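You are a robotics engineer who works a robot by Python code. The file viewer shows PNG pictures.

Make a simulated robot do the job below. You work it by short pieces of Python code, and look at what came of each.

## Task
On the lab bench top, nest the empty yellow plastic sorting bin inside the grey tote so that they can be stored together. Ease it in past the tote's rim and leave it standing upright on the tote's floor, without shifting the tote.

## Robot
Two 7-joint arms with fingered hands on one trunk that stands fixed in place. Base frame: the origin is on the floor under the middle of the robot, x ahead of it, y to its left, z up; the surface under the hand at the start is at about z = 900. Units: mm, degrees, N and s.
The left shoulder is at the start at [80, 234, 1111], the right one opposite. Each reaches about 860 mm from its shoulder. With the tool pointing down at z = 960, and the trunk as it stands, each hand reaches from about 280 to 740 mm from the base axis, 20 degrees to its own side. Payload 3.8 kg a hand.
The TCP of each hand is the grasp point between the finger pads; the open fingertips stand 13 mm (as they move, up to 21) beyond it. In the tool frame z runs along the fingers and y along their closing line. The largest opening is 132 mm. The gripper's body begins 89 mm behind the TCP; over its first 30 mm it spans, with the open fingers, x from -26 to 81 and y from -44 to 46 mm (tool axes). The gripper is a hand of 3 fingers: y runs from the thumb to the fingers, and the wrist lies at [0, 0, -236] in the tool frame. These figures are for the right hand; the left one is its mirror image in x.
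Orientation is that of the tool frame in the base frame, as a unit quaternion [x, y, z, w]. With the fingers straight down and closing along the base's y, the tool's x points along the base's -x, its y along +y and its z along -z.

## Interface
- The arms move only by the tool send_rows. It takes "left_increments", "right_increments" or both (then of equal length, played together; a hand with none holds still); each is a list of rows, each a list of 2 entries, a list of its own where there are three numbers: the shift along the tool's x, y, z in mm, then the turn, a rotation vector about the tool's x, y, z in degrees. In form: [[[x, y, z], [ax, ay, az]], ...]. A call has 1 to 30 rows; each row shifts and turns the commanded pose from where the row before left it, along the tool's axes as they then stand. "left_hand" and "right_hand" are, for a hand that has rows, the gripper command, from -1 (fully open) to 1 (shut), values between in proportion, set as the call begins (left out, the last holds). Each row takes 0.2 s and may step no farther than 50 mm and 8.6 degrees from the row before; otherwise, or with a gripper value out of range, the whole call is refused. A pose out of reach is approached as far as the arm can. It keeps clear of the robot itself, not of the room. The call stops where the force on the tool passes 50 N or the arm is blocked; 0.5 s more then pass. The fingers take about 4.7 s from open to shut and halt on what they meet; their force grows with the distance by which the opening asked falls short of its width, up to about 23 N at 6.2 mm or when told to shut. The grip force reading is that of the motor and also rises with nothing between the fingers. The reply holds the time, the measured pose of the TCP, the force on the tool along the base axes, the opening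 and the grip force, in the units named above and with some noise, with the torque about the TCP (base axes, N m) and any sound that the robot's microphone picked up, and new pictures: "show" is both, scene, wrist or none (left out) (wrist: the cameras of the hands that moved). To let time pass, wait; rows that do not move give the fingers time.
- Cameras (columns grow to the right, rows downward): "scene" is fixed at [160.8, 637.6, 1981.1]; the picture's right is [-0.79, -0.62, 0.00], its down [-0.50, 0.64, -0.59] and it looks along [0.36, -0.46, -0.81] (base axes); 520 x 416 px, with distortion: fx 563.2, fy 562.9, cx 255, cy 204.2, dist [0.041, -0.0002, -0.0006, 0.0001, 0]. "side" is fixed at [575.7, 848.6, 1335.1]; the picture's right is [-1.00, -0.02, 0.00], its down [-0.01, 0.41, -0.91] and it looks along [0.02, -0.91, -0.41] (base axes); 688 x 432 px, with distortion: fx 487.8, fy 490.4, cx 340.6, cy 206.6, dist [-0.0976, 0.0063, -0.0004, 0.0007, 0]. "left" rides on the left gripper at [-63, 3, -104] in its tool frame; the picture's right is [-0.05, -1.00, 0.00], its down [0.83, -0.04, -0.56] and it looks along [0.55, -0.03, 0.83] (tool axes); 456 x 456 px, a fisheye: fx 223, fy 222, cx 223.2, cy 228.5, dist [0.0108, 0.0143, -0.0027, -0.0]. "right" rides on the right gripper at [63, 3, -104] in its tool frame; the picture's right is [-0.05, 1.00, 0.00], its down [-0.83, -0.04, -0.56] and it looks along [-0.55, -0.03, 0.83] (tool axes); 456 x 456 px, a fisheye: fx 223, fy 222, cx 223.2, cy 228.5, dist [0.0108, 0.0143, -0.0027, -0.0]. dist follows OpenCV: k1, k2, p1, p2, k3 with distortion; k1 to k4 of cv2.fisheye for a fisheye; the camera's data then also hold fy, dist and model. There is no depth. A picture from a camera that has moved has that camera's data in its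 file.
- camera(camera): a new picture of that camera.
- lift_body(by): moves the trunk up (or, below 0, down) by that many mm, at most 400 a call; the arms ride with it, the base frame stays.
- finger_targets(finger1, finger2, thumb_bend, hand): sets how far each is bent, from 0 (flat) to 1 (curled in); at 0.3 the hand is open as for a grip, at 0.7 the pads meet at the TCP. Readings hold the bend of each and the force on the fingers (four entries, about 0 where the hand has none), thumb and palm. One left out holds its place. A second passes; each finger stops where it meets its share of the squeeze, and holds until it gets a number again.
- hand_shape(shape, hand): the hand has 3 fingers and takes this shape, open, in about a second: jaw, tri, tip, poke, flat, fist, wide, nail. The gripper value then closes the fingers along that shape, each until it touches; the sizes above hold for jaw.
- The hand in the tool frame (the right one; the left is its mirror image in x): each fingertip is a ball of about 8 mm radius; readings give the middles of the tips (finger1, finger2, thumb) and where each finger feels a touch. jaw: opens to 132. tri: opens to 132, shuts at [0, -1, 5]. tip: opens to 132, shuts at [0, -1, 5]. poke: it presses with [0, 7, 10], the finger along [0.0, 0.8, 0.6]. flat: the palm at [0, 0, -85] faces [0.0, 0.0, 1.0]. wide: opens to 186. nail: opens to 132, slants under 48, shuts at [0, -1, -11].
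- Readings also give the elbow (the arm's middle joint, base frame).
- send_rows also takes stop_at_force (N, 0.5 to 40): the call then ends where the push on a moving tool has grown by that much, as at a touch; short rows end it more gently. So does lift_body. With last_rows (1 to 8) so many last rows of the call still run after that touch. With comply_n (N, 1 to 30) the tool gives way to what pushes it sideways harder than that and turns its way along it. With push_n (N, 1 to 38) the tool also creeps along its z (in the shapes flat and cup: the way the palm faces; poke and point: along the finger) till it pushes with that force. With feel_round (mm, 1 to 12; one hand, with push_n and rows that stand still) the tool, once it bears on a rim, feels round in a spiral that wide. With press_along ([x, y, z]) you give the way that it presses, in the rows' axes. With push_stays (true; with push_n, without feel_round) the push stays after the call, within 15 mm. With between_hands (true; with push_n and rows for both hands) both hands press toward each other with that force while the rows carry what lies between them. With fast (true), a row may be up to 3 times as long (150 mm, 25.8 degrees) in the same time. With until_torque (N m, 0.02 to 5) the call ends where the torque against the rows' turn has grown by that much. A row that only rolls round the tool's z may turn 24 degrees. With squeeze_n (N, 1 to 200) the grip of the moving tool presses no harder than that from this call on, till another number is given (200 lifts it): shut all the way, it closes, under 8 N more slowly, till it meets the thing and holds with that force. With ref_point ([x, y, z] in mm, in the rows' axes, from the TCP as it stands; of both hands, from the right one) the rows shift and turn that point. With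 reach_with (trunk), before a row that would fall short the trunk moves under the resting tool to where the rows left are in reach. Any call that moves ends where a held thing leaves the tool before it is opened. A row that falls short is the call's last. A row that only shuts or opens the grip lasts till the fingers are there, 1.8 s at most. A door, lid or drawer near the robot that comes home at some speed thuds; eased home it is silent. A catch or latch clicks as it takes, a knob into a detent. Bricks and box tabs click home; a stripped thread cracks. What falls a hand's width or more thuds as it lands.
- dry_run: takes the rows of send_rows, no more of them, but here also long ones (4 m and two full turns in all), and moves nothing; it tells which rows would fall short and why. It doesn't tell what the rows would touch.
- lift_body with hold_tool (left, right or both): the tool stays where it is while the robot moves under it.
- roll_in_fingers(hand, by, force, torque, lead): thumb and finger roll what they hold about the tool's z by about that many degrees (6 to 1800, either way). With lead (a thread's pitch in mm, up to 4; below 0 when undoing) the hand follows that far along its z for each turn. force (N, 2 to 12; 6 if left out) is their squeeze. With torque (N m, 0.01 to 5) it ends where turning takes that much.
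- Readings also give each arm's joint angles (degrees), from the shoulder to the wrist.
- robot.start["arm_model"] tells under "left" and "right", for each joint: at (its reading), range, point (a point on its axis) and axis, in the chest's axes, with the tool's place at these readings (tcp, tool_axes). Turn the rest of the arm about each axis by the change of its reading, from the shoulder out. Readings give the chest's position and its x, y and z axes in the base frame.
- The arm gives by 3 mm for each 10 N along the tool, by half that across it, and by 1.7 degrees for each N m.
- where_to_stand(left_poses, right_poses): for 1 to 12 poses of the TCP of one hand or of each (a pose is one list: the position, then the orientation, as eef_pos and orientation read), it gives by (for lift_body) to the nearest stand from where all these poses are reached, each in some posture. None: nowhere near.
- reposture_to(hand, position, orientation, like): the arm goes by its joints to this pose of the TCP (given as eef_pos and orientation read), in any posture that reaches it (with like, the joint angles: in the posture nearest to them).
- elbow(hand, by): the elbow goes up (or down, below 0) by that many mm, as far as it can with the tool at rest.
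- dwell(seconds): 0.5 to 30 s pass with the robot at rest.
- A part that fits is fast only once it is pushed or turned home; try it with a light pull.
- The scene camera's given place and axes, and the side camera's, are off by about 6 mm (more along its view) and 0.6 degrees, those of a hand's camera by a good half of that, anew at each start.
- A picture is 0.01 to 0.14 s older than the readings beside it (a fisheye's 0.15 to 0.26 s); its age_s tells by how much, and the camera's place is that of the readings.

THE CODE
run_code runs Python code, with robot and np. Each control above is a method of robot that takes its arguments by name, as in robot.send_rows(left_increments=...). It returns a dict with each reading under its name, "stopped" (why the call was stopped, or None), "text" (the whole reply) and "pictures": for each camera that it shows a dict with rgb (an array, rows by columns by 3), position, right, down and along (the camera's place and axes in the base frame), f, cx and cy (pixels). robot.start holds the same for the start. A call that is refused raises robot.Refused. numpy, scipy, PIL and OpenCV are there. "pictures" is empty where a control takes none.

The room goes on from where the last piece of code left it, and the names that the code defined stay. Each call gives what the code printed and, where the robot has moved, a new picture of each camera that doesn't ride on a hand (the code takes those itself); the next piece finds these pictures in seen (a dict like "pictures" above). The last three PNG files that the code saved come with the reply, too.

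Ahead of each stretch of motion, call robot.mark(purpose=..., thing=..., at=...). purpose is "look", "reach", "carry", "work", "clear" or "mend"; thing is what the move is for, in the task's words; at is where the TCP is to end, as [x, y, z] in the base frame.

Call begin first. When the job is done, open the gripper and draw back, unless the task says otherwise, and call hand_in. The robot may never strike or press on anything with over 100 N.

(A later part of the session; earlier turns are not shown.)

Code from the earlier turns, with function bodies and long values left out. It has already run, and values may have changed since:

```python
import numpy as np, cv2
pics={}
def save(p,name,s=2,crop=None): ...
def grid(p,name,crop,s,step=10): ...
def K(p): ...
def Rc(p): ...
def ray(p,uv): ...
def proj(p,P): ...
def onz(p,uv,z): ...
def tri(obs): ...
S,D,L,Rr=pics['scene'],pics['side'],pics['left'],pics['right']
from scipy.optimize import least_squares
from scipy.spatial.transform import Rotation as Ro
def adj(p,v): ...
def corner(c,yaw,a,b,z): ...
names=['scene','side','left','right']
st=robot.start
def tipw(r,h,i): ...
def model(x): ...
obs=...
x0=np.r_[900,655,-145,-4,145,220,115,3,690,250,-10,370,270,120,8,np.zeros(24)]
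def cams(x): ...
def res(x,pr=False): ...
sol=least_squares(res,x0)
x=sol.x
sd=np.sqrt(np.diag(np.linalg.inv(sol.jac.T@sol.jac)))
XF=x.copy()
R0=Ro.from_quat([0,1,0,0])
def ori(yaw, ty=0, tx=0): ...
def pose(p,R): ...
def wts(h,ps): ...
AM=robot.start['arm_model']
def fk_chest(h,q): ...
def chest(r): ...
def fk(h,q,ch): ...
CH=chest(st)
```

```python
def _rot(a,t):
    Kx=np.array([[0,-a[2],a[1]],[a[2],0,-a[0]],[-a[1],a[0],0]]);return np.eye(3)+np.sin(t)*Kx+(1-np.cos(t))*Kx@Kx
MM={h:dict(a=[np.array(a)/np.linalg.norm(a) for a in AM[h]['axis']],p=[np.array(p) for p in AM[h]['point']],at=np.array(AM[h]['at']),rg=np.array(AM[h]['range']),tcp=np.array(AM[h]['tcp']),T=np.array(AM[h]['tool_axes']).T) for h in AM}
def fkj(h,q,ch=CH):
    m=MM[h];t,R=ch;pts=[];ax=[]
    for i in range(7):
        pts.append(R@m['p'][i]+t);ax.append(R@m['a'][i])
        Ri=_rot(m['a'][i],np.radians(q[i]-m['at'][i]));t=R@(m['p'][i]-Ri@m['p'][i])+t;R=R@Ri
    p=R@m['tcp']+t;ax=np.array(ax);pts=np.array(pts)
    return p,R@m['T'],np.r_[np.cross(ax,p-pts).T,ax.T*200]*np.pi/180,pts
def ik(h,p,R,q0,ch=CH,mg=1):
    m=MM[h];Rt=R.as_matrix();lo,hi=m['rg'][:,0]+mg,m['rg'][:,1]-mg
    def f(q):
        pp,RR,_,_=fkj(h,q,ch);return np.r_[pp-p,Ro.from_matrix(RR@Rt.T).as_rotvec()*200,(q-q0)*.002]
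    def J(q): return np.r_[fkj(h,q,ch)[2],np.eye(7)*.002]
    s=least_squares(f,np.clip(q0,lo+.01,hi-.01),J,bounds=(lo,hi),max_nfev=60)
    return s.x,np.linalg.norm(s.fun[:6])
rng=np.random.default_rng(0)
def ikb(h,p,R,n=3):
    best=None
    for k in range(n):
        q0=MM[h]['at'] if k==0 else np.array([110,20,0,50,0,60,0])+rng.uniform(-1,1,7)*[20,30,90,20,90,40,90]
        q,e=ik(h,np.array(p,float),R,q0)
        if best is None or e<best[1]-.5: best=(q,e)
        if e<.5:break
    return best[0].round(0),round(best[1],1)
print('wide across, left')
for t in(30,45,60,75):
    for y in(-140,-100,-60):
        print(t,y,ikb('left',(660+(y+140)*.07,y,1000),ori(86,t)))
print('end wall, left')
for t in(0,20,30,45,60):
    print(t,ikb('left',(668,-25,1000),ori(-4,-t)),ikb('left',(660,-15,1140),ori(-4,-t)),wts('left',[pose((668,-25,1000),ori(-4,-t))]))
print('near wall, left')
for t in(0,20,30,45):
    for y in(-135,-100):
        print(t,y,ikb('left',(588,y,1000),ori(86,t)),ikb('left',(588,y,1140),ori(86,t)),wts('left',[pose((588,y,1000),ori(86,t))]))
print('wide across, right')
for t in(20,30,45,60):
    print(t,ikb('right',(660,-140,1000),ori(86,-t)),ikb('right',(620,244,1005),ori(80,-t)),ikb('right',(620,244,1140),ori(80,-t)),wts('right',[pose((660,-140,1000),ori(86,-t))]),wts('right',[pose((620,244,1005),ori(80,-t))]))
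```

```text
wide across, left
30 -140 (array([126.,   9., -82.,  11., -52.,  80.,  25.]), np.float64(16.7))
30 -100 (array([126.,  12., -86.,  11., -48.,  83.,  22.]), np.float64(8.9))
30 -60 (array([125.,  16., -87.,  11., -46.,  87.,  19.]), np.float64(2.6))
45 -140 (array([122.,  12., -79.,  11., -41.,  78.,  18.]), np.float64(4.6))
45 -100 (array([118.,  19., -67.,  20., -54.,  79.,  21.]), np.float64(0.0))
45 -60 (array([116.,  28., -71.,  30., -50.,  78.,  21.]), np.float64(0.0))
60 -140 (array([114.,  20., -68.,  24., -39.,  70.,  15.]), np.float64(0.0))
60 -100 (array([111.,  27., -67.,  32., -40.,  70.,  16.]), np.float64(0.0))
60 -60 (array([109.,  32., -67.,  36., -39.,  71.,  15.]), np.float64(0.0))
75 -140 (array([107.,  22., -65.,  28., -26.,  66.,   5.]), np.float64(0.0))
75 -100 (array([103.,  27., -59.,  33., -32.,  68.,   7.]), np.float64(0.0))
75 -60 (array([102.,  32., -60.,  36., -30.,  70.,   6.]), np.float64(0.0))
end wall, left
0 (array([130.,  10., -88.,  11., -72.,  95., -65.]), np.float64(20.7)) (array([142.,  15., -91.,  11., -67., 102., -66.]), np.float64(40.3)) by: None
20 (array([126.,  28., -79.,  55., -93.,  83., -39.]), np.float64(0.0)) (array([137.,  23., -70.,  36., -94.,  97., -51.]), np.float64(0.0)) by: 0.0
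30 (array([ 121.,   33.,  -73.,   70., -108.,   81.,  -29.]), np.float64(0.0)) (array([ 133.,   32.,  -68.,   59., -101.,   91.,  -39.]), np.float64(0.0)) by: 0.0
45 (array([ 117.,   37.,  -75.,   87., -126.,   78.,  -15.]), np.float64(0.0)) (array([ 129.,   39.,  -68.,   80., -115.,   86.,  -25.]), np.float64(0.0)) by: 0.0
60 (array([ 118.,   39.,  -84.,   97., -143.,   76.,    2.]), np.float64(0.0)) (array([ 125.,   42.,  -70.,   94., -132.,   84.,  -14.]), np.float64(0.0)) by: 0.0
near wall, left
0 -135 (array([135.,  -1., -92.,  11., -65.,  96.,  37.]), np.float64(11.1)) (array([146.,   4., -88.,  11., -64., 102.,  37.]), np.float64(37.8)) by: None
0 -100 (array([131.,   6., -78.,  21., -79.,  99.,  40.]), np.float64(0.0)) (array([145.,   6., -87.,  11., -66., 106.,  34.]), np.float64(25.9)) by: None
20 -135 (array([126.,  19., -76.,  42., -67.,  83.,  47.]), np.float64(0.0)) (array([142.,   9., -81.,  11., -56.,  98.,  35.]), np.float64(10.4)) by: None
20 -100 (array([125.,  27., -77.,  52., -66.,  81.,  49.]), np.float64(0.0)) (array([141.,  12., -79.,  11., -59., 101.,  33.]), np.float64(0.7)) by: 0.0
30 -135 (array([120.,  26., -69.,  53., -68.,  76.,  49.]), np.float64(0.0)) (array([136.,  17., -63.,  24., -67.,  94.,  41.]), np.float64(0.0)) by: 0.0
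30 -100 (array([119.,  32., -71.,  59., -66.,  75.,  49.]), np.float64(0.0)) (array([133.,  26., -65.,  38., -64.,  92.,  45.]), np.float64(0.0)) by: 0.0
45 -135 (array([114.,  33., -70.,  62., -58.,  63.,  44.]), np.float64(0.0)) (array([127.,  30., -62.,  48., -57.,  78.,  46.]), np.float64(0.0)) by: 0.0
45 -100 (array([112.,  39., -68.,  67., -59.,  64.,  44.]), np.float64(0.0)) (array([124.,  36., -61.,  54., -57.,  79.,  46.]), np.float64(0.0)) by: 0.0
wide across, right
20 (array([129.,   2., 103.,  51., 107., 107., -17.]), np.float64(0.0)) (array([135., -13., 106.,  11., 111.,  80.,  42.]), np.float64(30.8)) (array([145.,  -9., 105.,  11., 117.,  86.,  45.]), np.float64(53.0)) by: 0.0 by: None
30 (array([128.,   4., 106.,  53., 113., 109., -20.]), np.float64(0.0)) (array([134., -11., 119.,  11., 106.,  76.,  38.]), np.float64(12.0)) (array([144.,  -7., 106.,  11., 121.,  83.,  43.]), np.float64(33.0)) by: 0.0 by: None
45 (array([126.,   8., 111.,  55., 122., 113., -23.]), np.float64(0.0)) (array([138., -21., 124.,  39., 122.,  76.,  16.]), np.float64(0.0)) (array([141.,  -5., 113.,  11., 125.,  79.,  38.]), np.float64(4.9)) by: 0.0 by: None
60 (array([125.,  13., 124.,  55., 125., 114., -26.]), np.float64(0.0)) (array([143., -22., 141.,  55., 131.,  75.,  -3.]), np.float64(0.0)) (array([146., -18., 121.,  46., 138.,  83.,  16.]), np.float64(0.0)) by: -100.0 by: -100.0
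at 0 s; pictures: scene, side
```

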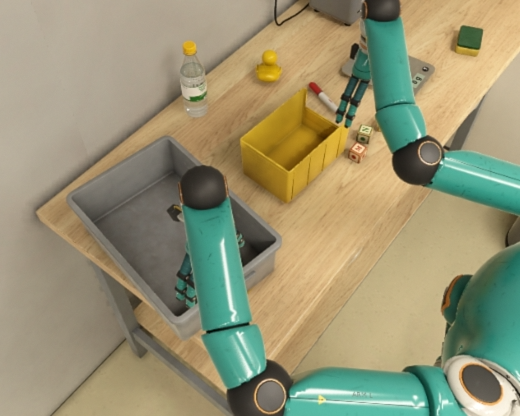

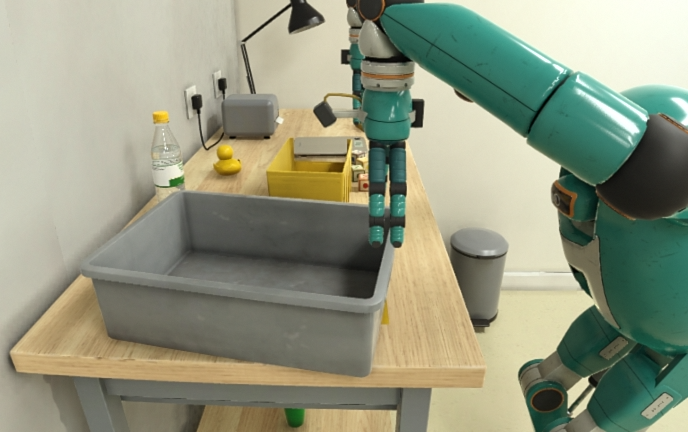

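```python
CA=cams(XF)
print('bottle cap',tri([(CA['scene'],(189,45)),(CA['side'],(160.5,113))]),'base',onz(CA['scene'],(196.5,108),903))
print('block M',onz(CA['right'],(216,141),933),'N',onz(CA['right'],(166,160),933))
# finger joints in the tool frame from the right camera (discs at x about +21 / +9)
Rt=Ro.from_quat(st['right_orientation']);pt=np.array(st['right_eef_pos'])
for n,uv,X in(('f dist',(360.3,198),21),('f mid',(375.8,233.5),22),('t dist',(97.7,225.7),9),('t mid',(90.3,262.3),10)):
    o,d=ray(Rr,uv);o=Rt.inv().apply(o-pt);d=Rt.inv().apply(d);print(n,(o+d*(X-o[0])/d[0]).round(1))
from scipy.spatial.transform import Slerp
def rows_from(p0,R0_,poses):
    rows=[];p,R=np.array(p0,float),R0_
    for q,Q in poses:
        rows.append([[float(v) for v in R.inv().apply(np.array(q)-p)],[float(v) for v in np.degrees((R.inv()*Q).as_rotvec())]]);p,R=np.array(q,float),Q
    return rows
def ease(n,a=.3):
    t=np.linspace(0,1,2001);v=np.clip(np.minimum(t,1-t)/a,0,1);v=.5-.5*np.cos(np.pi*v);s=np.cumsum(v);s/=s[-1]
    return np.interp(np.arange(1,n+1)/n,t,s)
def bez(P,s):
    P=[np.array(p,float) for p in P]
    while len(P)>1:P=[(1-s)*a+s*b for a,b in zip(P,P[1:])]
    return P[0]
def cur(r,h): return np.array(r[h+'_eef_pos'],float),Ro.from_quat(r[h+'_orientation'])
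def mx(rows): return max(np.linalg.norm(r[0]) for r in rows),max(np.linalg.norm(r[1]) for r in rows)
TILT=32
Rg=ori(-93.9,-TILT);G=np.array([589.3,-131,986.]);PG=G-Rg.apply([0,0,1])*85
print(PG,Rg.apply(np.eye(3)).round(2))
pl,Rl=cur(st,'left');pr,Rr0=cur(st,'right')
N=18
posesL=[(bez([pl,(545,150,1100),(595,-35,1125),PG],s),ori(-93.9*s,-TILT*s)) for s in ease(N)]
PR=np.array([520,-380,1093.])
sr=np.r_[ease(11),np.ones(N-11)]
posesR=[(pr+(PR-pr)*s,Rr0) for s in sr]
rl=rows_from(pl,Rl,posesL);rr=rows_from(pr,Rr0,posesR);print(mx(rl),mx(rr))
ext=[(G,Rg),(G+[0,10,150],Rg),((620,20,1140),ori(-55,-TILT)),((699,158,1136),ori(-10,-TILT)),((699,158,990),ori(-10,-TILT))]
d=robot.dry_run(left_increments=rows_from(pl,Rl,posesL+ext),right_increments=rr+[[[0,0,0],[0,0,0]]]*5);print(d['text'])
q=MM['left']['at']
for p,R in posesL[1::2]+ext:
    q,e=ik('left',np.array(p,float),R,q);print(np.round(p),q.round(0),round(e,1),fkj('left',q)[3][3].round(0))
```

```text
bottle cap (array([ 973.6, -125.7, 1112.3]), [0.2, 0.2]) base [ 976.51469144 -127.02587813  903.        ]
block M [ 544.63076845 -248.30075436  933.        ] N [ 563.56484862 -311.62992023  933.        ]
f dist [ 21.   68.2 -16.5]
f mid [ 22.   57.  -47.1]
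t dist [  9.  -67.  -12.4]
t mid [ 10.  -54.7 -43. ]
[ 592.36362209  -86.06116989 1058.08408817] [[ 0.06  0.85 -0.53]
 [ 1.   -0.07 -0.  ]
 [-0.04 -0.53 -0.85]]
(np.float64(36.82161467699261), np.float64(7.8726661989269475)) (np.float64(18.73194638800832), np.float64(0.0))
every row is in reach
left fingertips at the last pose, as now bent (base frame): [[725.0, 229.0, 993.0], [705.0, 233.0, 980.0], [689.0, 84.0, 987.0]]
right fingertips at the last pose, as now bent (base frame): [[507.0, -306.0, 1087.0], [531.0, -306.0, 1087.0], [519.0, -455.0, 1088.0]]
[ 535.  286. 1092.] [117.  72. -60.  82. -78. 114. -51.] 0.0 [ 311.  441. 1201.]
[ 539.  245. 1095.] [118.  69. -59.  85. -79. 111. -53.] 0.0 [ 323.  426. 1202.]
[ 549.  175. 1100.] [119.  62. -58.  86. -81. 107. -60.] 0.0 [ 344.  395. 1203.]
[ 562.  103. 1103.] [121.  55. -57.  84. -82. 102. -70.] 0.0 [ 364.  358. 1202.]
[ 575.   36. 1102.] [121.  47. -56.  78. -84.  97. -83.] 0.0 [ 380.  320. 1195.]
[ 585.  -22. 1094.] [120.  40. -54.  71. -83.  92. -99.] 0.0 [ 391.  284. 1182.]
[ 591.  -65. 1077.] [ 118.   34.  -52.   63.  -81.   89. -116.] 0.0 [ 398.  253. 1164.]
[ 592.  -83. 1061.] [ 116.   30.  -51.   57.  -79.   88. -128.] 0.0 [ 400.  235. 1151.]
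[ 592.  -86. 1058.] [ 116.   30.  -51.   56.  -79.   88. -130.] 0.0 [ 401.  232. 1149.]
[ 589. -131.  986.] [ 112.   24.  -54.   55.  -82.   81. -129.] 0.0 [ 402.  207. 1112.]
[ 589. -121. 1136.] [ 128.   20.  -46.   35.  -82.   96. -134.] 0.0 [ 382.  164. 1206.]
[ 620   20 1140] [117.  44. -44.  73. -92.  92. -89.] 0.0 [ 387.  312. 1175.]
[ 699  158 1136] [ 118.   51.  -51.   68. -107.   93.  -60.] 0.0 [ 374.  343. 1188.]
[699 158 990] [ 102.   54.  -53.   82. -113.   81.  -51.] 0.0 [ 369.  380. 1109.]
at 0 s; pictures: scene, side
```

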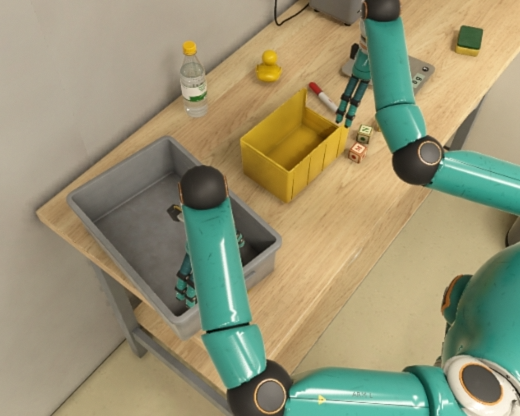

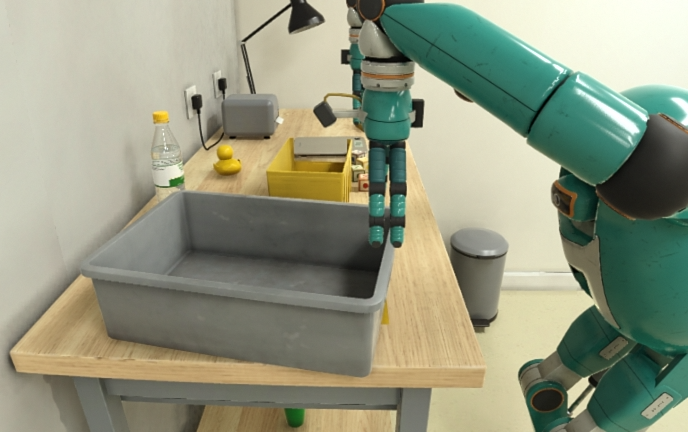

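```python
TILT=28;LEAN=7
G=np.array([589.3,-131,986.]);PG=G-ori(-93.9,-TILT).apply([0,0,1])*82
posesL=[(bez([pl,(545,150,1100),(595,-45,1125),PG],s),ori(-93.9*s,-TILT*s,-LEAN*s)) for s in ease(N)]
rl=rows_from(pl,Rl,posesL);print(mx(rl),PG)
d=robot.dry_run(left_increments=rl,right_increments=rr);print(d['text'])
if d['text'].startswith('every row is in reach'):
    robot.mark(purpose='reach',thing='yellow plastic sorting bin',at=[float(v) for v in PG])
    r=robot.send_rows(left_increments=rl,right_increments=rr,left_hand=0.42)
    print(r['text'])
    p1={c:robot.camera(camera=c)['pictures'][c] for c in names}
    save(p1['left'],'left.png',2);save(p1['right'],'right.png',2);grid(p1['side'],'b.png',(240,40,420,220),5)
```

```text
(np.float64(37.71149035240276), np.float64(7.724633500091242)) [ 591.91836207  -92.5924794  1058.40170261]
every row is in reach
left fingertips at the last pose, as now bent (base frame): [[667.0, -106.0, 1068.0], [668.0, -85.0, 1057.0], [519.0, -94.0, 1047.0]]
right fingertips at the last pose, as now bent (base frame): [[507.0, -306.0, 1087.0], [531.0, -306.0, 1087.0], [519.0, -455.0, 1088.0]]
clock: 4.1
left_eef_pos: [593.3, -94.0, 1059.1]
left_orientation: [0.696, 0.674, -0.134, 0.209]
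left_ft_force: [0.0, -0.8, -0.1]
left_moment: [0.01, -0.02, 0.0]
left_finger_gap: 37.1
left_gripper_force: 0.1
left_shape: jaw
left_bend: [0.58, 0.58, 0.59]
left_finger forces: [0.0, 0.1, 0.0, 0.0, 0.0, 0.0]
left_fingertips: [[-12.1, 26.9, 4.8], [11.4, 27.1, 5.4], [-0.5, -28.8, 5.2]]
left_joint angles: [120.2, 32.8, -60.1, 63.4, -78.9, 81.4, -122.8]
left_elbow: [399.6, 242.6, 1170.9]
right_eef_pos: [518.6, -380.1, 1091.3]
right_orientation: [0.0, 1.0, 0.0, -0.001]
right_ft_force: [0.2, 0.2, 0.0]
right_moment: [0.0, -0.03, 0.01]
right_finger_gap: 132.0
right_gripper_force: 0.1
right_shape: jaw
right_bend: [0.3, 0.3, 0.3]
right_finger forces: [0.0, 0.1, 0.1, 0.0, 0.0, 0.0]
right_fingertips: [[11.6, 73.7, 4.7], [-10.9, 74.0, 5.5], [-0.7, -75.1, 4.0]]
right_joint angles: [142.8, 8.8, 102.4, 81.1, 67.2, 101.8, 28.6]
right_elbow: [357.4, -139.0, 1255.6]
left joints allow a turn about the tool's z of: [50.0, -330.0]
right joints allow a turn about the tool's z of: [140.0, -220.0]
trunk travel left (down, up): [-400.0, 82.0]
chest position: [32.8, -0.4, 1100.4]
chest axes: [[0.9146, 0.0, -0.4043], [0.0, 1.0, 0.0], [0.4043, 0.0, 0.9146]]
at 4 s; pictures: scene, side, left.png, right.png, b.png
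```

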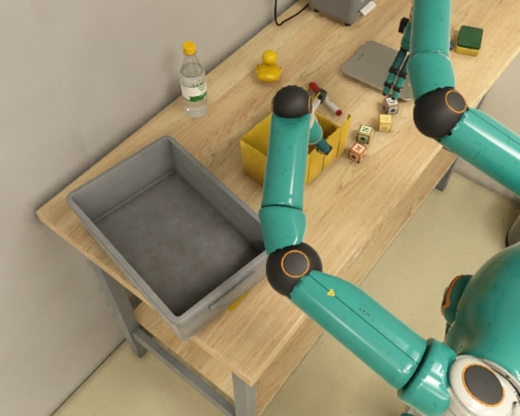

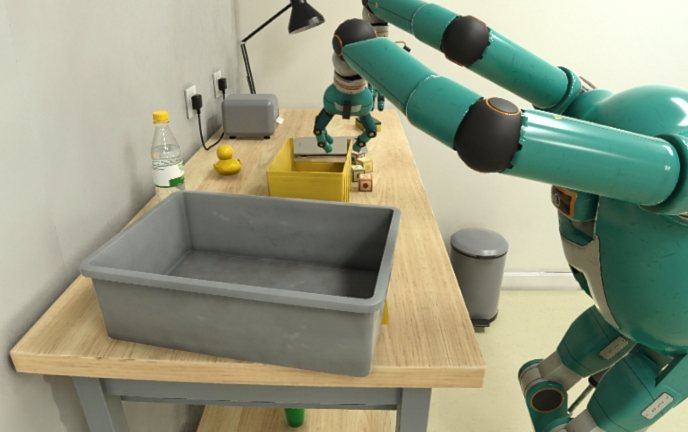

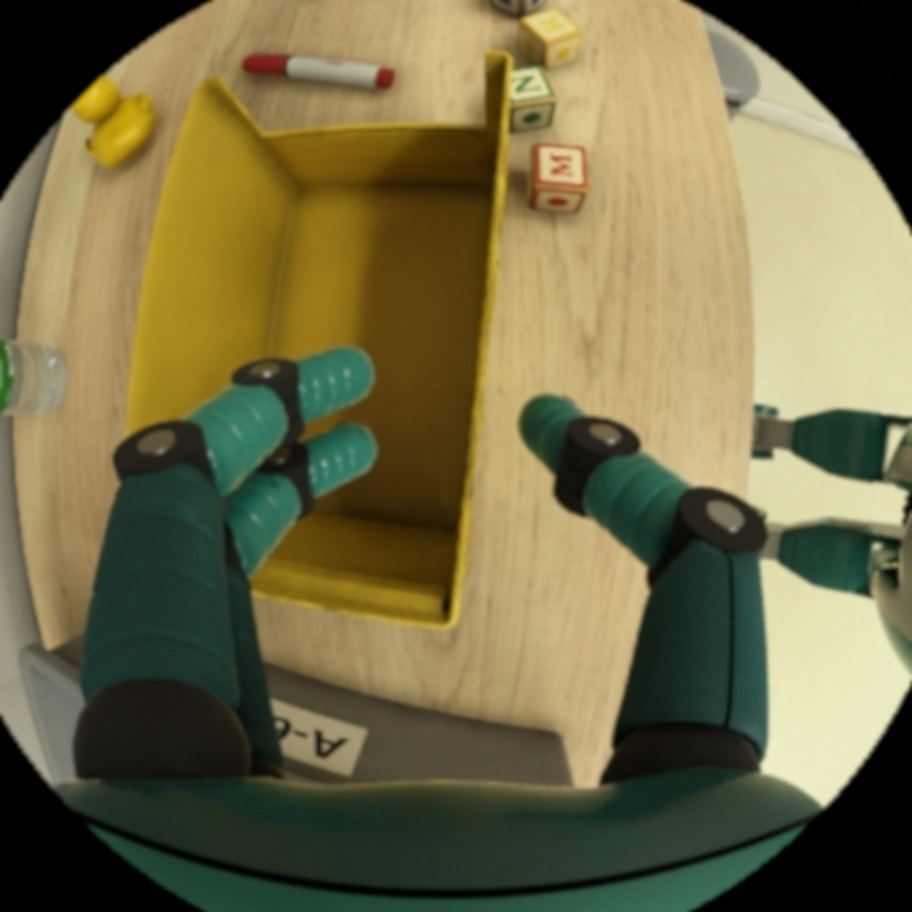

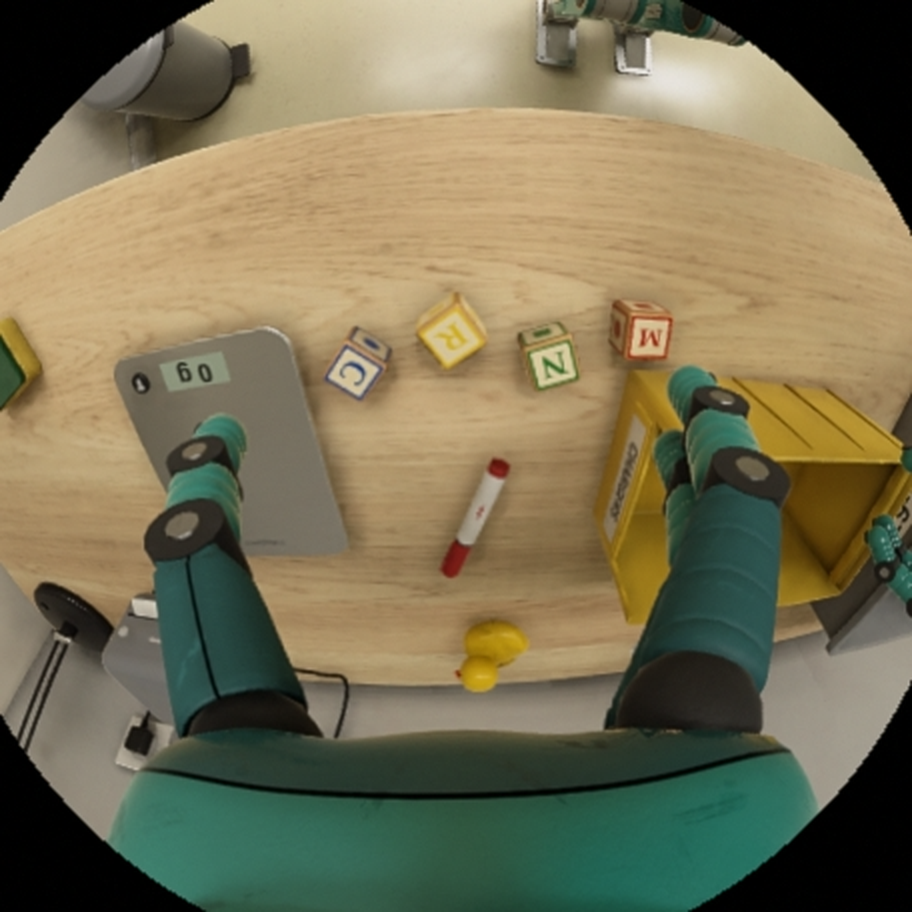

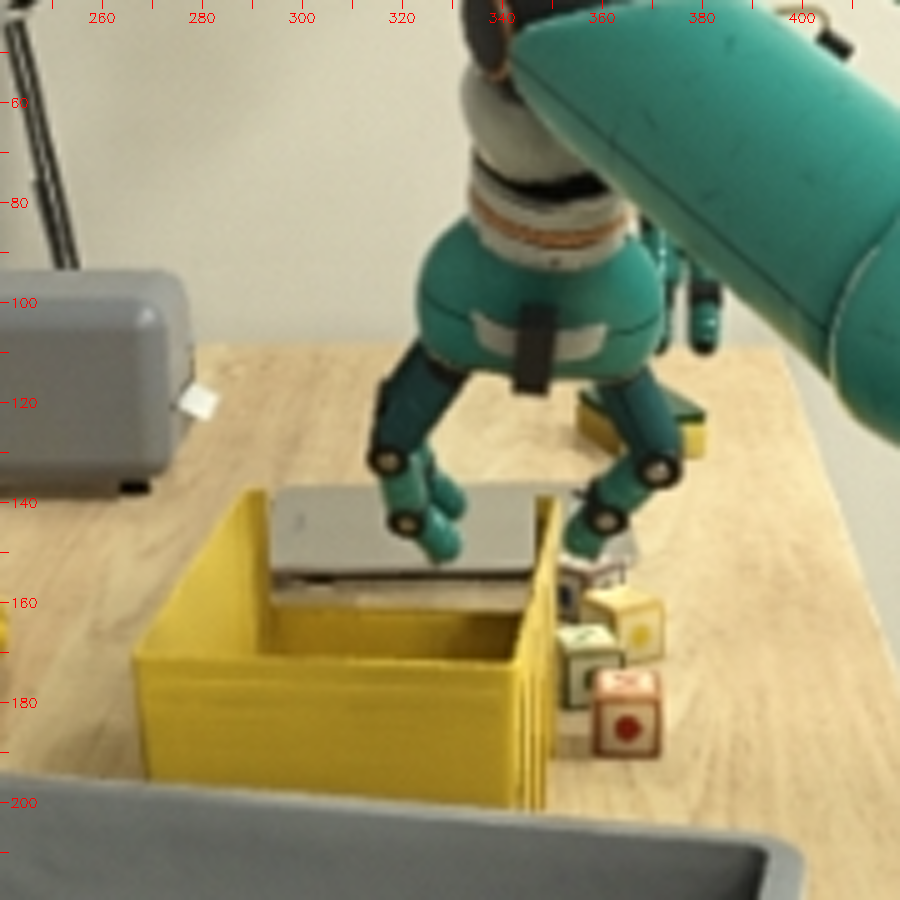

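```python
r1=r;L1=p1['left'];pt,Rt=cur(r1,'left')
def toolpt(p,uv,X,pt,Rt):
    o,d=ray(p,uv);o=Rt.inv().apply(o-pt);d=Rt.inv().apply(d);return (o+d*(X-o[0])/d[0]).round(1)
print('cam in tool',Rt.inv().apply(L1['position']-pt))
for n,uv,X in(('f dist',(264,370),-21),('f mid',(155,441),-22),('t dist',(605,434),-9),('t mid',(725,515),-10.5),('f2 dist',(283,455),3),
   ('kn top',(160,680),-23),('kn in',(248,755),-23),('kn out',(76,745),-23),('kn in2',(225,705),-23),('tkn top',(685,725),-12),('tkn in',(604,780),-12),('tkn out',(762,765),-12),
   ('prox in a',(240,690),-14),('prox in b',(229,590),-14),('prox in c',(221,500),-14),('prox out a',(84,660),-19),('prox out c',(120,490),-19),
   ('p2 in a',(279,750),10),('p2 in b',(268,670),10),('p2 in c',(250,590),10)):
    print(n,toolpt(L1,(uv[0]/2-.25,uv[1]/2-.25),X,pt,Rt))
for i in range(3):print(proj(L1,tipw(r1,'left',i))*2)
P=model(XF)
for k in 'ABCD':print(k,(proj(L1,P[k])).round(1))
grid(L1,'a.png',(50,15,290,180),4.5);grid(L1,'c.png',(20,160,300,400),4)
grid(p1['scene'],'b.png',(55,125,295,350),4.4)
```

```text
cam in tool [ -63.81602673    3.99973879 -103.09052732]
f dist [-21.   48.6  -1.4]
f mid [-22.   59.  -38.5]
t dist [ -9.  -40.5  -6.6]
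t mid [-10.5 -58.5 -41. ]
f2 dist [ 3.  45.6 -4.7]
kn top [-23.   31.7 -85.7]
kn in [-23.   19.9 -91.6]
kn out [-23.   38.4 -95.6]
kn in2 [-23.   23.5 -86.9]
tkn top [-12.  -29.  -84.9]
tkn in [-12.  -16.5 -90.3]
tkn out [-12.  -38.6 -93. ]
prox in a [-14.   26.5 -81. ]
prox in b [-14.   33.2 -65.5]
prox in c [-14.   42.7 -45.3]
prox out a [-19.   46.5 -84.2]
prox out c [-19.   61.  -50.7]
p2 in a [ 10.   27.6 -80.4]
p2 in b [ 10.   33.1 -65.2]
p2 in c [ 10.   42.4 -46.6]
[[350.95738139 391.41526805]]
[[355.4481021 461.7117727]]
[[548.1503558  435.77390564]]
A [[ 70.2 280.7]]
B [[222.3 313.7]]
C [[101.1  49.6]]
D [[251.4  37.6]]
at 4 s; pictures: a.png, c.png, b.png
```

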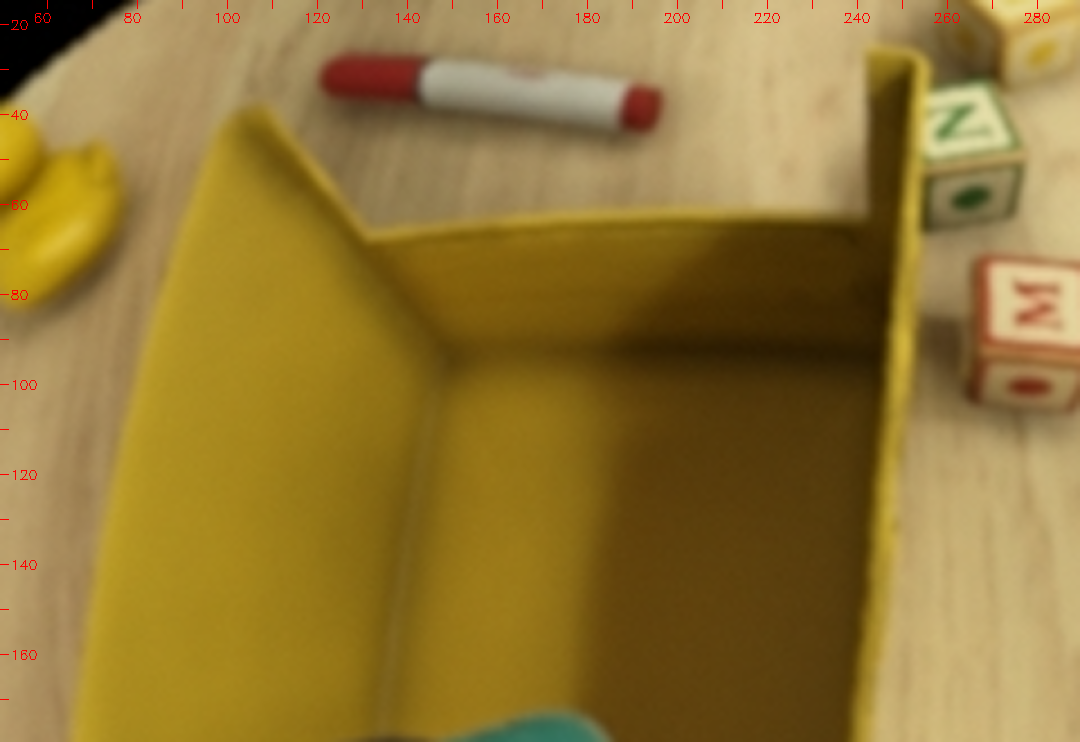

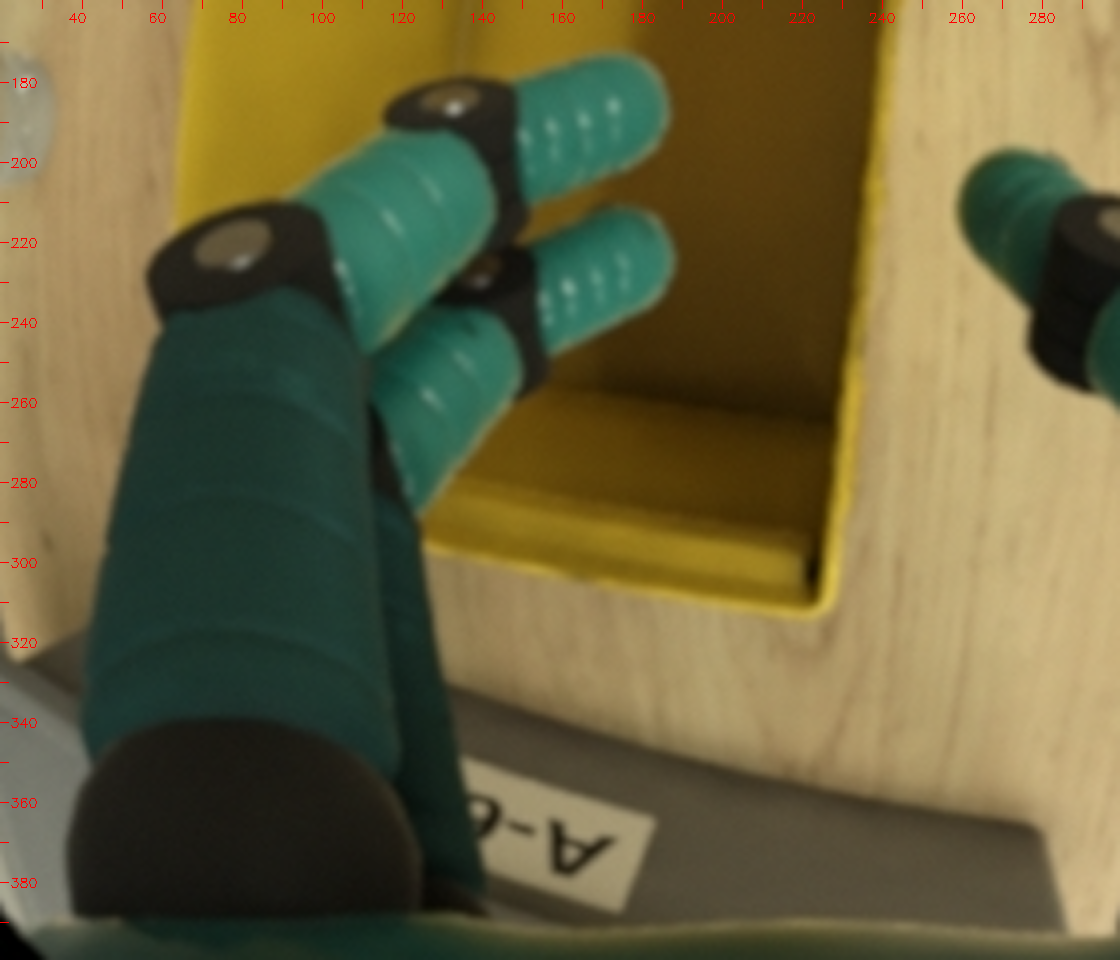

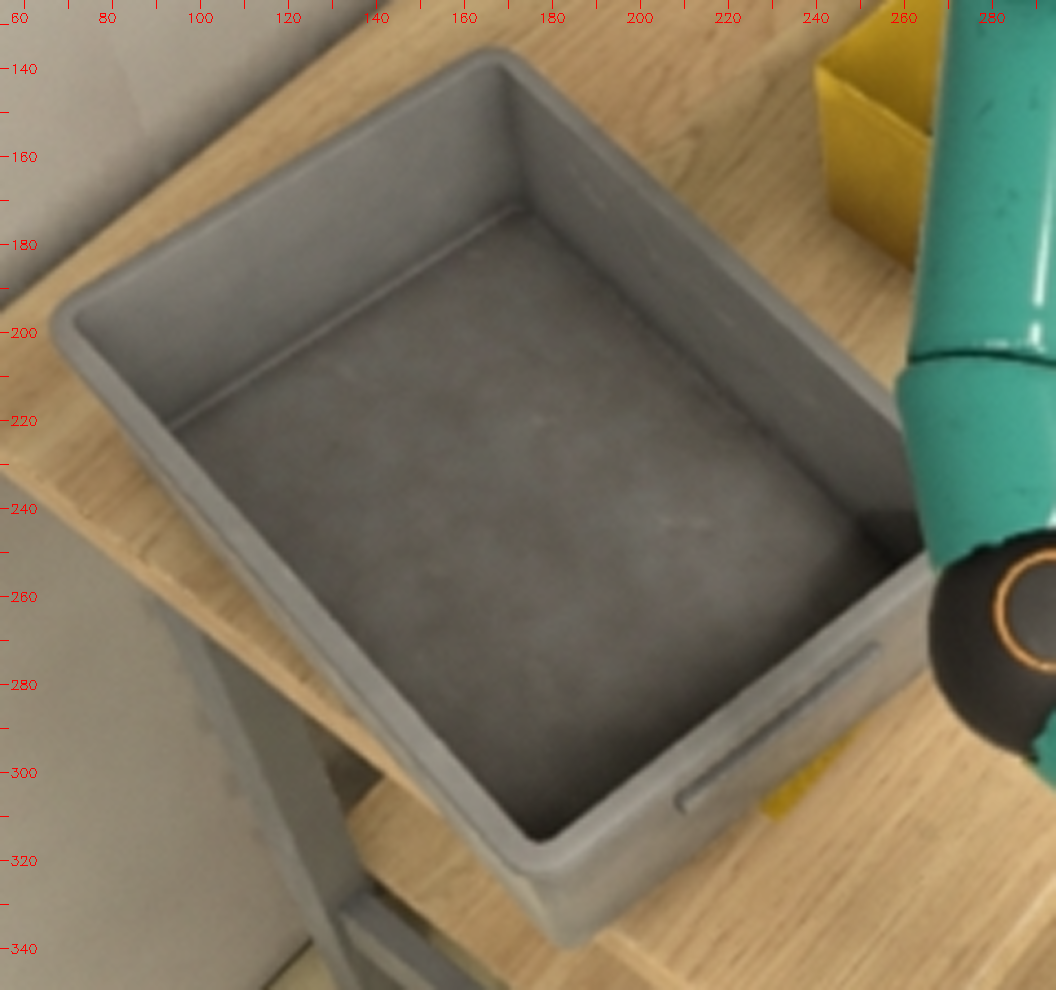

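```python
def adjt(p,v,Rt):  # correction given in the tool frame
    return adj(p,np.r_[Rt.apply(v[:3]),Rt.apply(v[3:6])])
def cams2(x):
    c={'scene':adj(pics['scene'],x[15:21]),'side':adj(pics['side'],x[21:27]),
       'left':adjt(pics['left'],x[27:33],cur(st,'left')[1]),'right':adjt(pics['right'],x[33:39],cur(st,'right')[1]),
       'L1':adjt(L1,x[27:33],cur(r1,'left')[1]),'R1':adjt(p1['right'],x[33:39],cur(r1,'right')[1])}
    return c
obs2=obs+[('L1','B',(226.5,314)),('L1','C',(101.5,38)),('L1','D',(256,25.5)),('R1','C',(313.5,310.5)),('R1','A',(420,296.5)),('R1','Db',(314.5,184.5)),('R1','Cb',(297,260))]
fixed=[('L1',tipw(r1,'left',0),(173.5,186)),('L1',tipw(r1,'left',1),(176,223.5)),('L1',tipw(r1,'left',2),(273,210.5)),
 ('left',tipw(st,'left',0),(93.5,187)),('left',tipw(st,'left',1),(101,222)),('left',tipw(st,'left',2),(346.5,216)),
 ('right',tipw(st,'right',0),(345.5,194.5)),('right',tipw(st,'right',1),(338,225.5)),('right',tipw(st,'right',2),(111,220)),
 ('side',tipw(r1,'left',1),(327.8,148)),('side',tipw(r1,'left',2),(356.5,147)),('side',tipw(st,'left',0),(376,239.5)),('side',tipw(st,'left',1),(396.5,239.5)),
 ('scene',tipw(st,'right',0),(346.5,124)),('scene',tipw(st,'right',1),(338,119.5)),('scene',tipw(st,'left',0),(179.5,296)),('scene',tipw(st,'left',1),(189.5,304))]
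def res2(x,pr=False):
    P=model(x);C=cams2(x);r=[]
    for c,n,uv in obs2:
        e=proj(C[c],P[n])[0]-uv; r+=list(e/(1.0 if c in('scene','side') else 1.5))
        if pr: print(c,n,e.round(1),end='; ')
    for c,X,uv in fixed:
        e=proj(C[c],X)[0]-uv; r+=list(e/(1.2 if c in('scene','side') else 2))
        if pr: print(c,'tip',e.round(1),end='; ')
    for i in range(4):
        v=x[15+6*i:21+6*i];k=1 if i<2 else .6
        r+=list(v[:3]/(5.5*k))+list(v[3:]/(.5*k))
    r.append((x[0]-900)/8)
    return np.array(r)
sol=least_squares(res2,np.r_[XF[:15],np.zeros(24)]);X2=sol.x;res2(X2,True);print()
sd=np.sqrt(np.diag(np.linalg.inv(sol.jac.T@sol.jac)))
for n,v,s in zip('zt,bx,by,byaw,bw,bl,bh,bt,tx,ty,tyaw,tw,tl,th,tt'.split(','),X2,sd): print(n,round(v,1),round(s,1))
print(X2[15:].reshape(4,6).round(2))
for k,v in model(X2).items(): print(k,v.round(1))
C2=cams2(X2)
for n,uv,X in(('f dist',(264,370),-21),('f mid',(155,441),-22),('t dist',(605,434),-9),('t mid',(725,515),-10.5),('f2 dist',(283,455),3),
   ('kn top',(160,680),-23),('kn in',(248,755),-23),('kn out',(76,745),-23),('kn in2',(225,705),-23),('tkn top',(685,725),-12),('tkn in',(604,780),-12),('tkn out',(762,765),-12),
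   ('prox in a',(240,690),-14),('prox in b',(229,590),-14),('prox in c',(221,500),-14),('prox out a',(84,660),-19),('prox out c',(120,490),-19),
   ('p2 in a',(279,750),13),('p2 in b',(268,670),13),('p2 in c',(250,590),13)):
    print(n,toolpt(C2['L1'],(uv[0]/2-.25,uv[1]/2-.25),X,pt,Rt))
for n,uv,X in(('f2 mid',(317,131.3),22),('f2 dist',(320.7,144),21),('t mid',(371,133.4),11),('t dist',(360.8,143.6),10)):
    print('side',n,toolpt(C2['side'],uv,X,pt,Rt))
zr=X2[0]+X2[6]
print('rim edges',[onz(C2['L1'],uv,zr).round(1) for uv in((246.5,100),(252,100),(242,140),(248,140),(235,210),(241,210),(228.5,280),(233,280))])
```

```text
scene A [-0.5 -0. ]; side A [ 0.1 -0.2]; scene B [ 0.2 -0.2]; side B [-0.  -0.2]; right B [ 0.5 -1. ]; scene C [0.3 0.5]; side C [ 0.3 -0.2]; right C [-0.9  0.3]; side D [-0.   0.2]; right D [ 0.1 -0.3]; scene Bb [-0.9  0.4]; right Bb [0.6 0.9]; scene Db [-0.   0.2]; right Db [-0.6  0.6]; scene Ab [-0.8 -0.8]; scene TC [0.  0.1]; scene TA [ 0.2 -0.2]; scene TB [-0.1  0.8]; scene TD [ 0.4 -0.1]; side TC [-1.1 -0.6]; side TA [1.  0.7]; side TB [-1.1 -0.1]; left TB [0.3 0.1]; left TD [0.4 1.6]; scene TCb [-0.2  0.3]; side TCb [-0.3 -0.1]; left TBb [-0.1 -0.2]; left TDb [-0.4  0.3]; L1 B [ 0.3 -1.3]; L1 C [-0.7  0.7]; L1 D [-0.1 -0.3]; R1 C [0.5 0.9]; R1 A [ 0.7 -0.7]; R1 Db [0.5 0.1]; R1 Cb [-0.2 -2.5]; L1 tip [-1.3 -1. ]; L1 tip [-1.3 -0.7]; L1 tip [ 2.8 -1.7]; left tip [1.3 0.9]; left tip [0.9 1.3]; left tip [-2.   2.2]; right tip [-0.1  0.6]; right tip [-0.1 -0.5]; right tip [-0.9  1.7]; side tip [0.3 0.4]; side tip [-0.1  0.3]; side tip [ 0.1 -0.3]; side tip [1.3 0.1]; scene tip [ 0.6 -0.6]; scene tip [ 0.3 -0.3]; scene tip [ 0.5 -0.3]; scene tip [ 0.2 -0.3]; 
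zt 906.6 1.8
bx 656.0 0.8
by -140.6 0.8
byaw -3.8 0.2
bw 146.2 1.2
bl 232.0 1.4
bh 118.6 1.6
bt 2.0 0.8
tx 710.6 1.1
ty 225.8 1.1
tyaw -9.9 0.2
tw 368.7 2.3
tl 251.8 1.6
th 112.6 1.8
tt 4.7 1.3
[[-1.99 -0.1   1.27  0.18 -0.06  0.42]
 [-2.05 -2.28 -0.14 -0.41 -0.01  0.01]
 [ 7.2  -0.76  2.84  0.03  0.12 -0.01]
 [ 1.35 -2.31 -5.34  0.08  0.08 -0.28]]
A [ 736.6  -29.7 1025.2]
Ab [734.5 -31.6 906.6]
TA [ 913.9  318.1 1019.2]
TAb [908.4 314.3 910.6]
B [ 590.8  -20.  1025.2]
Bb [592.6 -22.1 906.6]
TB [ 550.7  381.4 1019.2]
TBb [554.5 376.  910.6]
C [ 721.2 -261.2 1025.2]
Cb [ 719.4 -259.1  906.6]
TC [ 870.6   70.1 1019.2]
TCb [866.8  75.6 910.6]
D [ 575.3 -251.5 1025.2]
Db [ 577.4 -249.6  906.6]
TD [ 507.4  133.4 1019.2]
TDb [512.9 137.3 910.6]
f dist [-21.   40.1 -16.1]
f mid [-22.   48.6 -47. ]
t dist [ -9.  -35.3 -16.9]
t mid [-10.5 -50.8 -46.8]
f2 dist [  3.   40.2 -12.9]
kn top [-23.  26. -86.]
kn in [-23.   16.3 -90.9]
kn out [-23.   31.6 -94.1]
kn in2 [-23.   19.3 -87. ]
tkn top [-12.  -25.2 -84.7]
tkn in [-12.  -14.4 -89.4]
tkn out [-12.  -33.5 -91.7]
prox in a [-14.   22.4 -81.4]
prox in b [-14.   28.1 -68.2]
prox in c [-14.   36.2 -51. ]
prox out a [-19.   38.8 -84.4]
prox out c [-19.   51.  -56.5]
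p2 in a [ 13.   25.5 -79. ]
p2 in b [ 13.   30.6 -64.7]
p2 in c [ 13.   39.3 -47.2]
side f2 mid [ 22.   50.7 -47.1]
side f2 dist [ 21.   42.  -13.9]
side t mid [ 11.  -51.8 -47.5]
side t dist [ 10.  -35.7 -16.7]
rim edges [array([ 582.8, -174.1, 1025.2]), array([ 578.9, -174.3, 1025.2]), array([ 585.3, -143. , 1025.2]), array([ 581.2, -143.1, 1025.2]), array([ 588.4,  -94.7, 1025.2]), array([ 584.4,  -94.9, 1025.2]), array([ 590.7,  -45.9, 1025.2]), array([ 587.5,  -46.1, 1025.2])]
at 4 s; pictures: none, as the robot has not moved
```

```python
T2=16;LE2=15;YG=-93.8
Rg=ori(YG,-T2,-LE2)
G=np.array([585.6,-126,952.])
for yy in(-150,-130,-110,-100,-90,-75,-60):
    print(yy,Rg.inv().apply(np.array([584.3+(yy+127)*.0664,yy,1024.5])-G).round(1))
pl,Rl=cur(r1,'left');sl=Slerp([0,1],Ro.concatenate([Rl,Rg]))
posesD=[(bez([pl,(585,-108,1035),(585.6,-124,1000),G],s),sl(min(1,s*1.25))) for s in ease(11,.4)]
for p,R in posesD: print(p.round(1),round(584.3+(p[1]+127)*.0664,1))
BC=np.array([656,-140.6]);TCn=np.array([710.6,225.8])
def place(shift,side=0):
    c=corner(TCn,-9.9,shift,side,0)[:2]
    o=Ro.from_euler('z',-9.9-YG,degrees=True).apply(np.r_[G[:2]-BC,0])[:2]
    return np.r_[c+o,G[2]+4]
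for sh in(0,-20):
    Pp=place(sh);print(Pp)
    ext=[(G+[0,5,80],Rg),(G+[0,20,150],Rg),((610,20,1105),ori(-55,-T2,-LE2)),(Pp+[0,0,145],ori(-9.9,-T2,-LE2)),(Pp,ori(-9.9,-T2,-LE2))]
    print(robot.dry_run(left_increments=rows_from(pl,Rl,posesD+ext))['text'])
    q=np.array(r1['left_joint angles'])
    for p,R in posesD[-1:]+ext:
        q,e=ik('left',np.array(p,float),R,q);print(np.round(p),q.round(0),round(e,1),fkj('left',q)[3][[3,5]].round(0).tolist())
```

```text
-150 [-43.2  15.1 -61.2]
-130 [-23.9  16.6 -66.5]
-110 [ -4.6  18.  -71.9]
-100 [  5.   18.7 -74.6]
-90 [ 14.6  19.4 -77.2]
-75 [ 29.1  20.5 -81.2]
-60 [ 43.5  21.6 -85.2]
[ 593.1  -94.3 1058.6] 586.5
[ 592.2  -96.  1055.7] 586.4
[ 590.3  -99.9 1048.5] 586.1
[ 588.3 -105.6 1036.8] 585.7
[ 586.8 -111.7 1022.3] 585.3
[ 586.  -117.1 1006.2] 585.0
[ 585.7 -121.6  988.4] 584.7
[ 585.6 -124.4  971.1] 584.5
[ 585.6 -125.6  958.6] 584.4
[ 585.6 -126.   952.9] 584.4
[ 585.6 -126.   952. ] 584.4
[688.60167539 157.35006417 956.        ]
every row is in reach
left fingertips at the last pose, as now bent (base frame): [[705.0, 184.0, 961.0], [682.0, 188.0, 954.0], [688.0, 132.0, 943.0]]
[ 586. -126.  952.] [ 117.   26.  -71.   71.  -95.   75. -111.] 0.0 [[401.0, 209.0, 1141.0], [529.0, -59.0, 1171.0]]
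[ 586. -121. 1032.] [ 123.   27.  -65.   66.  -91.   83. -114.] 0.0 [[395.0, 203.0, 1177.0], [529.0, -54.0, 1251.0]]
[ 586. -106. 1102.] [ 128.   27.  -60.   61.  -89.   90. -118.] 0.0 [[386.0, 199.0, 1210.0], [529.0, -39.0, 1321.0]]
[ 610   20 1105] [127.  41. -64.  74. -95.  97. -81.] 0.0 [[382.0, 277.0, 1217.0], [524.0, 36.0, 1324.0]]
[ 689.  157. 1101.] [ 129.   40.  -71.   49. -103.  102.  -63.] 0.0 [[383.0, 266.0, 1221.0], [616.0, 108.0, 1320.0]]
[689. 157. 956.] [ 114.   43.  -73.   65. -107.   92.  -52.] 0.0 [[393.0, 305.0, 1147.0], [616.0, 108.0, 1175.0]]
[668.89948887 160.78864618 956.        ]
every row is in reach
left fingertips at the last pose, as now bent (base frame): [[685.0, 187.0, 961.0], [662.0, 191.0, 954.0], [668.0, 135.0, 944.0]]
[ 586. -126.  952.] [ 117.   26.  -71.   71.  -95.   75. -111.] 0.0 [[401.0, 209.0, 1141.0], [529.0, -59.0, 1171.0]]
[ 586. -121. 1032.] [ 123.   27.  -65.   66.  -91.   83. -114.] 0.0 [[395.0, 203.0, 1177.0], [529.0, -54.0, 1251.0]]
[ 586. -106. 1102.] [ 128.   27.  -60.   61.  -89.   90. -118.] 0.0 [[386.0, 199.0, 1210.0], [529.0, -39.0, 1321.0]]
[ 610   20 1105] [127.  41. -64.  74. -95.  97. -81.] 0.0 [[382.0, 277.0, 1217.0], [524.0, 36.0, 1324.0]]
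[ 669.  161. 1101.] [ 127.   44.  -70.   58. -102.  104.  -58.] 0.0 [[379.0, 291.0, 1220.0], [596.0, 111.0, 1320.0]]
[669. 161. 956.] [ 113.   46.  -73.   72. -107.   93.  -48.] 0.0 [[388.0, 324.0, 1148.0], [596.0, 111.0, 1175.0]]
at 4 s; pictures: scene, side
```

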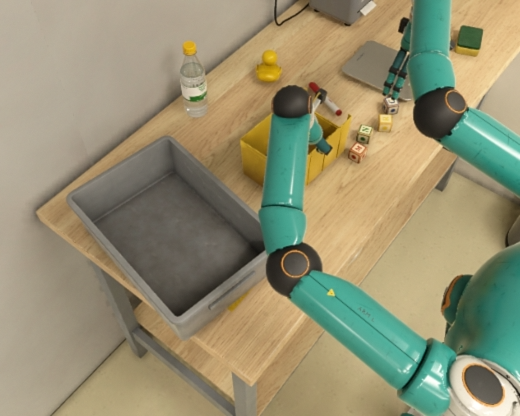

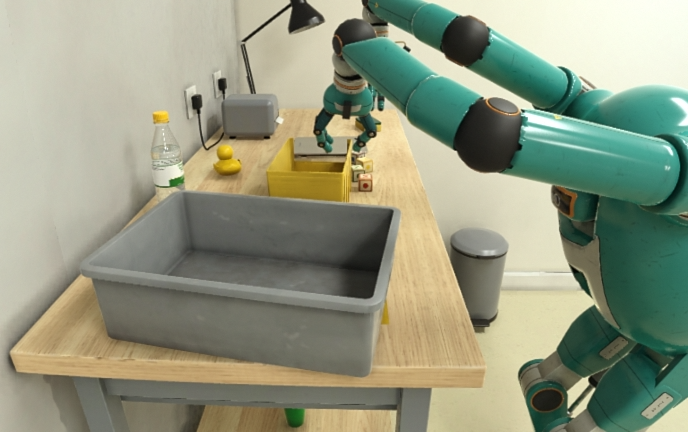

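```python
robot.mark(purpose='reach',thing='yellow plastic sorting bin',at=[float(v) for v in G])
r2=robot.send_rows(left_increments=rows_from(pl,Rl,posesD))
def brief(r): print('\n'.join(l for l in r['text'].split('\n') if not l.startswith(('right','chest','trunk'))))
brief(r2)
p2={c:robot.camera(camera=c)['pictures'][c] for c in names}
save(p2['left'],'left.png',2);grid(p2['right'],'right.png',(280,150,456,330),5);grid(p2['side'],'b.png',(240,60,420,220),5)
```

```text
clock: 6.5
left_eef_pos: [583.0, -124.3, 951.1]
left_orientation: [0.706, 0.682, -0.014, 0.188]
left_ft_force: [-0.2, 0.0, -0.3]
left_moment: [0.0, 0.01, 0.0]
left_finger_gap: 37.1
left_gripper_force: 0.0
left_shape: jaw
left_bend: [0.58, 0.58, 0.59]
left_finger forces: [0.0, 0.0, 0.1, 0.1, 0.0, 0.1]
left_fingertips: [[-12.1, 26.9, 4.8], [11.4, 27.1, 5.4], [-0.5, -28.8, 5.2]]
left_joint angles: [118.3, 27.0, -72.6, 71.6, -92.7, 73.7, -110.7]
left_elbow: [402.8, 214.3, 1145.2]
left joints allow a turn about the tool's z of: [60.0, -280.0]
at 6 s; pictures: scene, side, left.png, right.png, b.png
```

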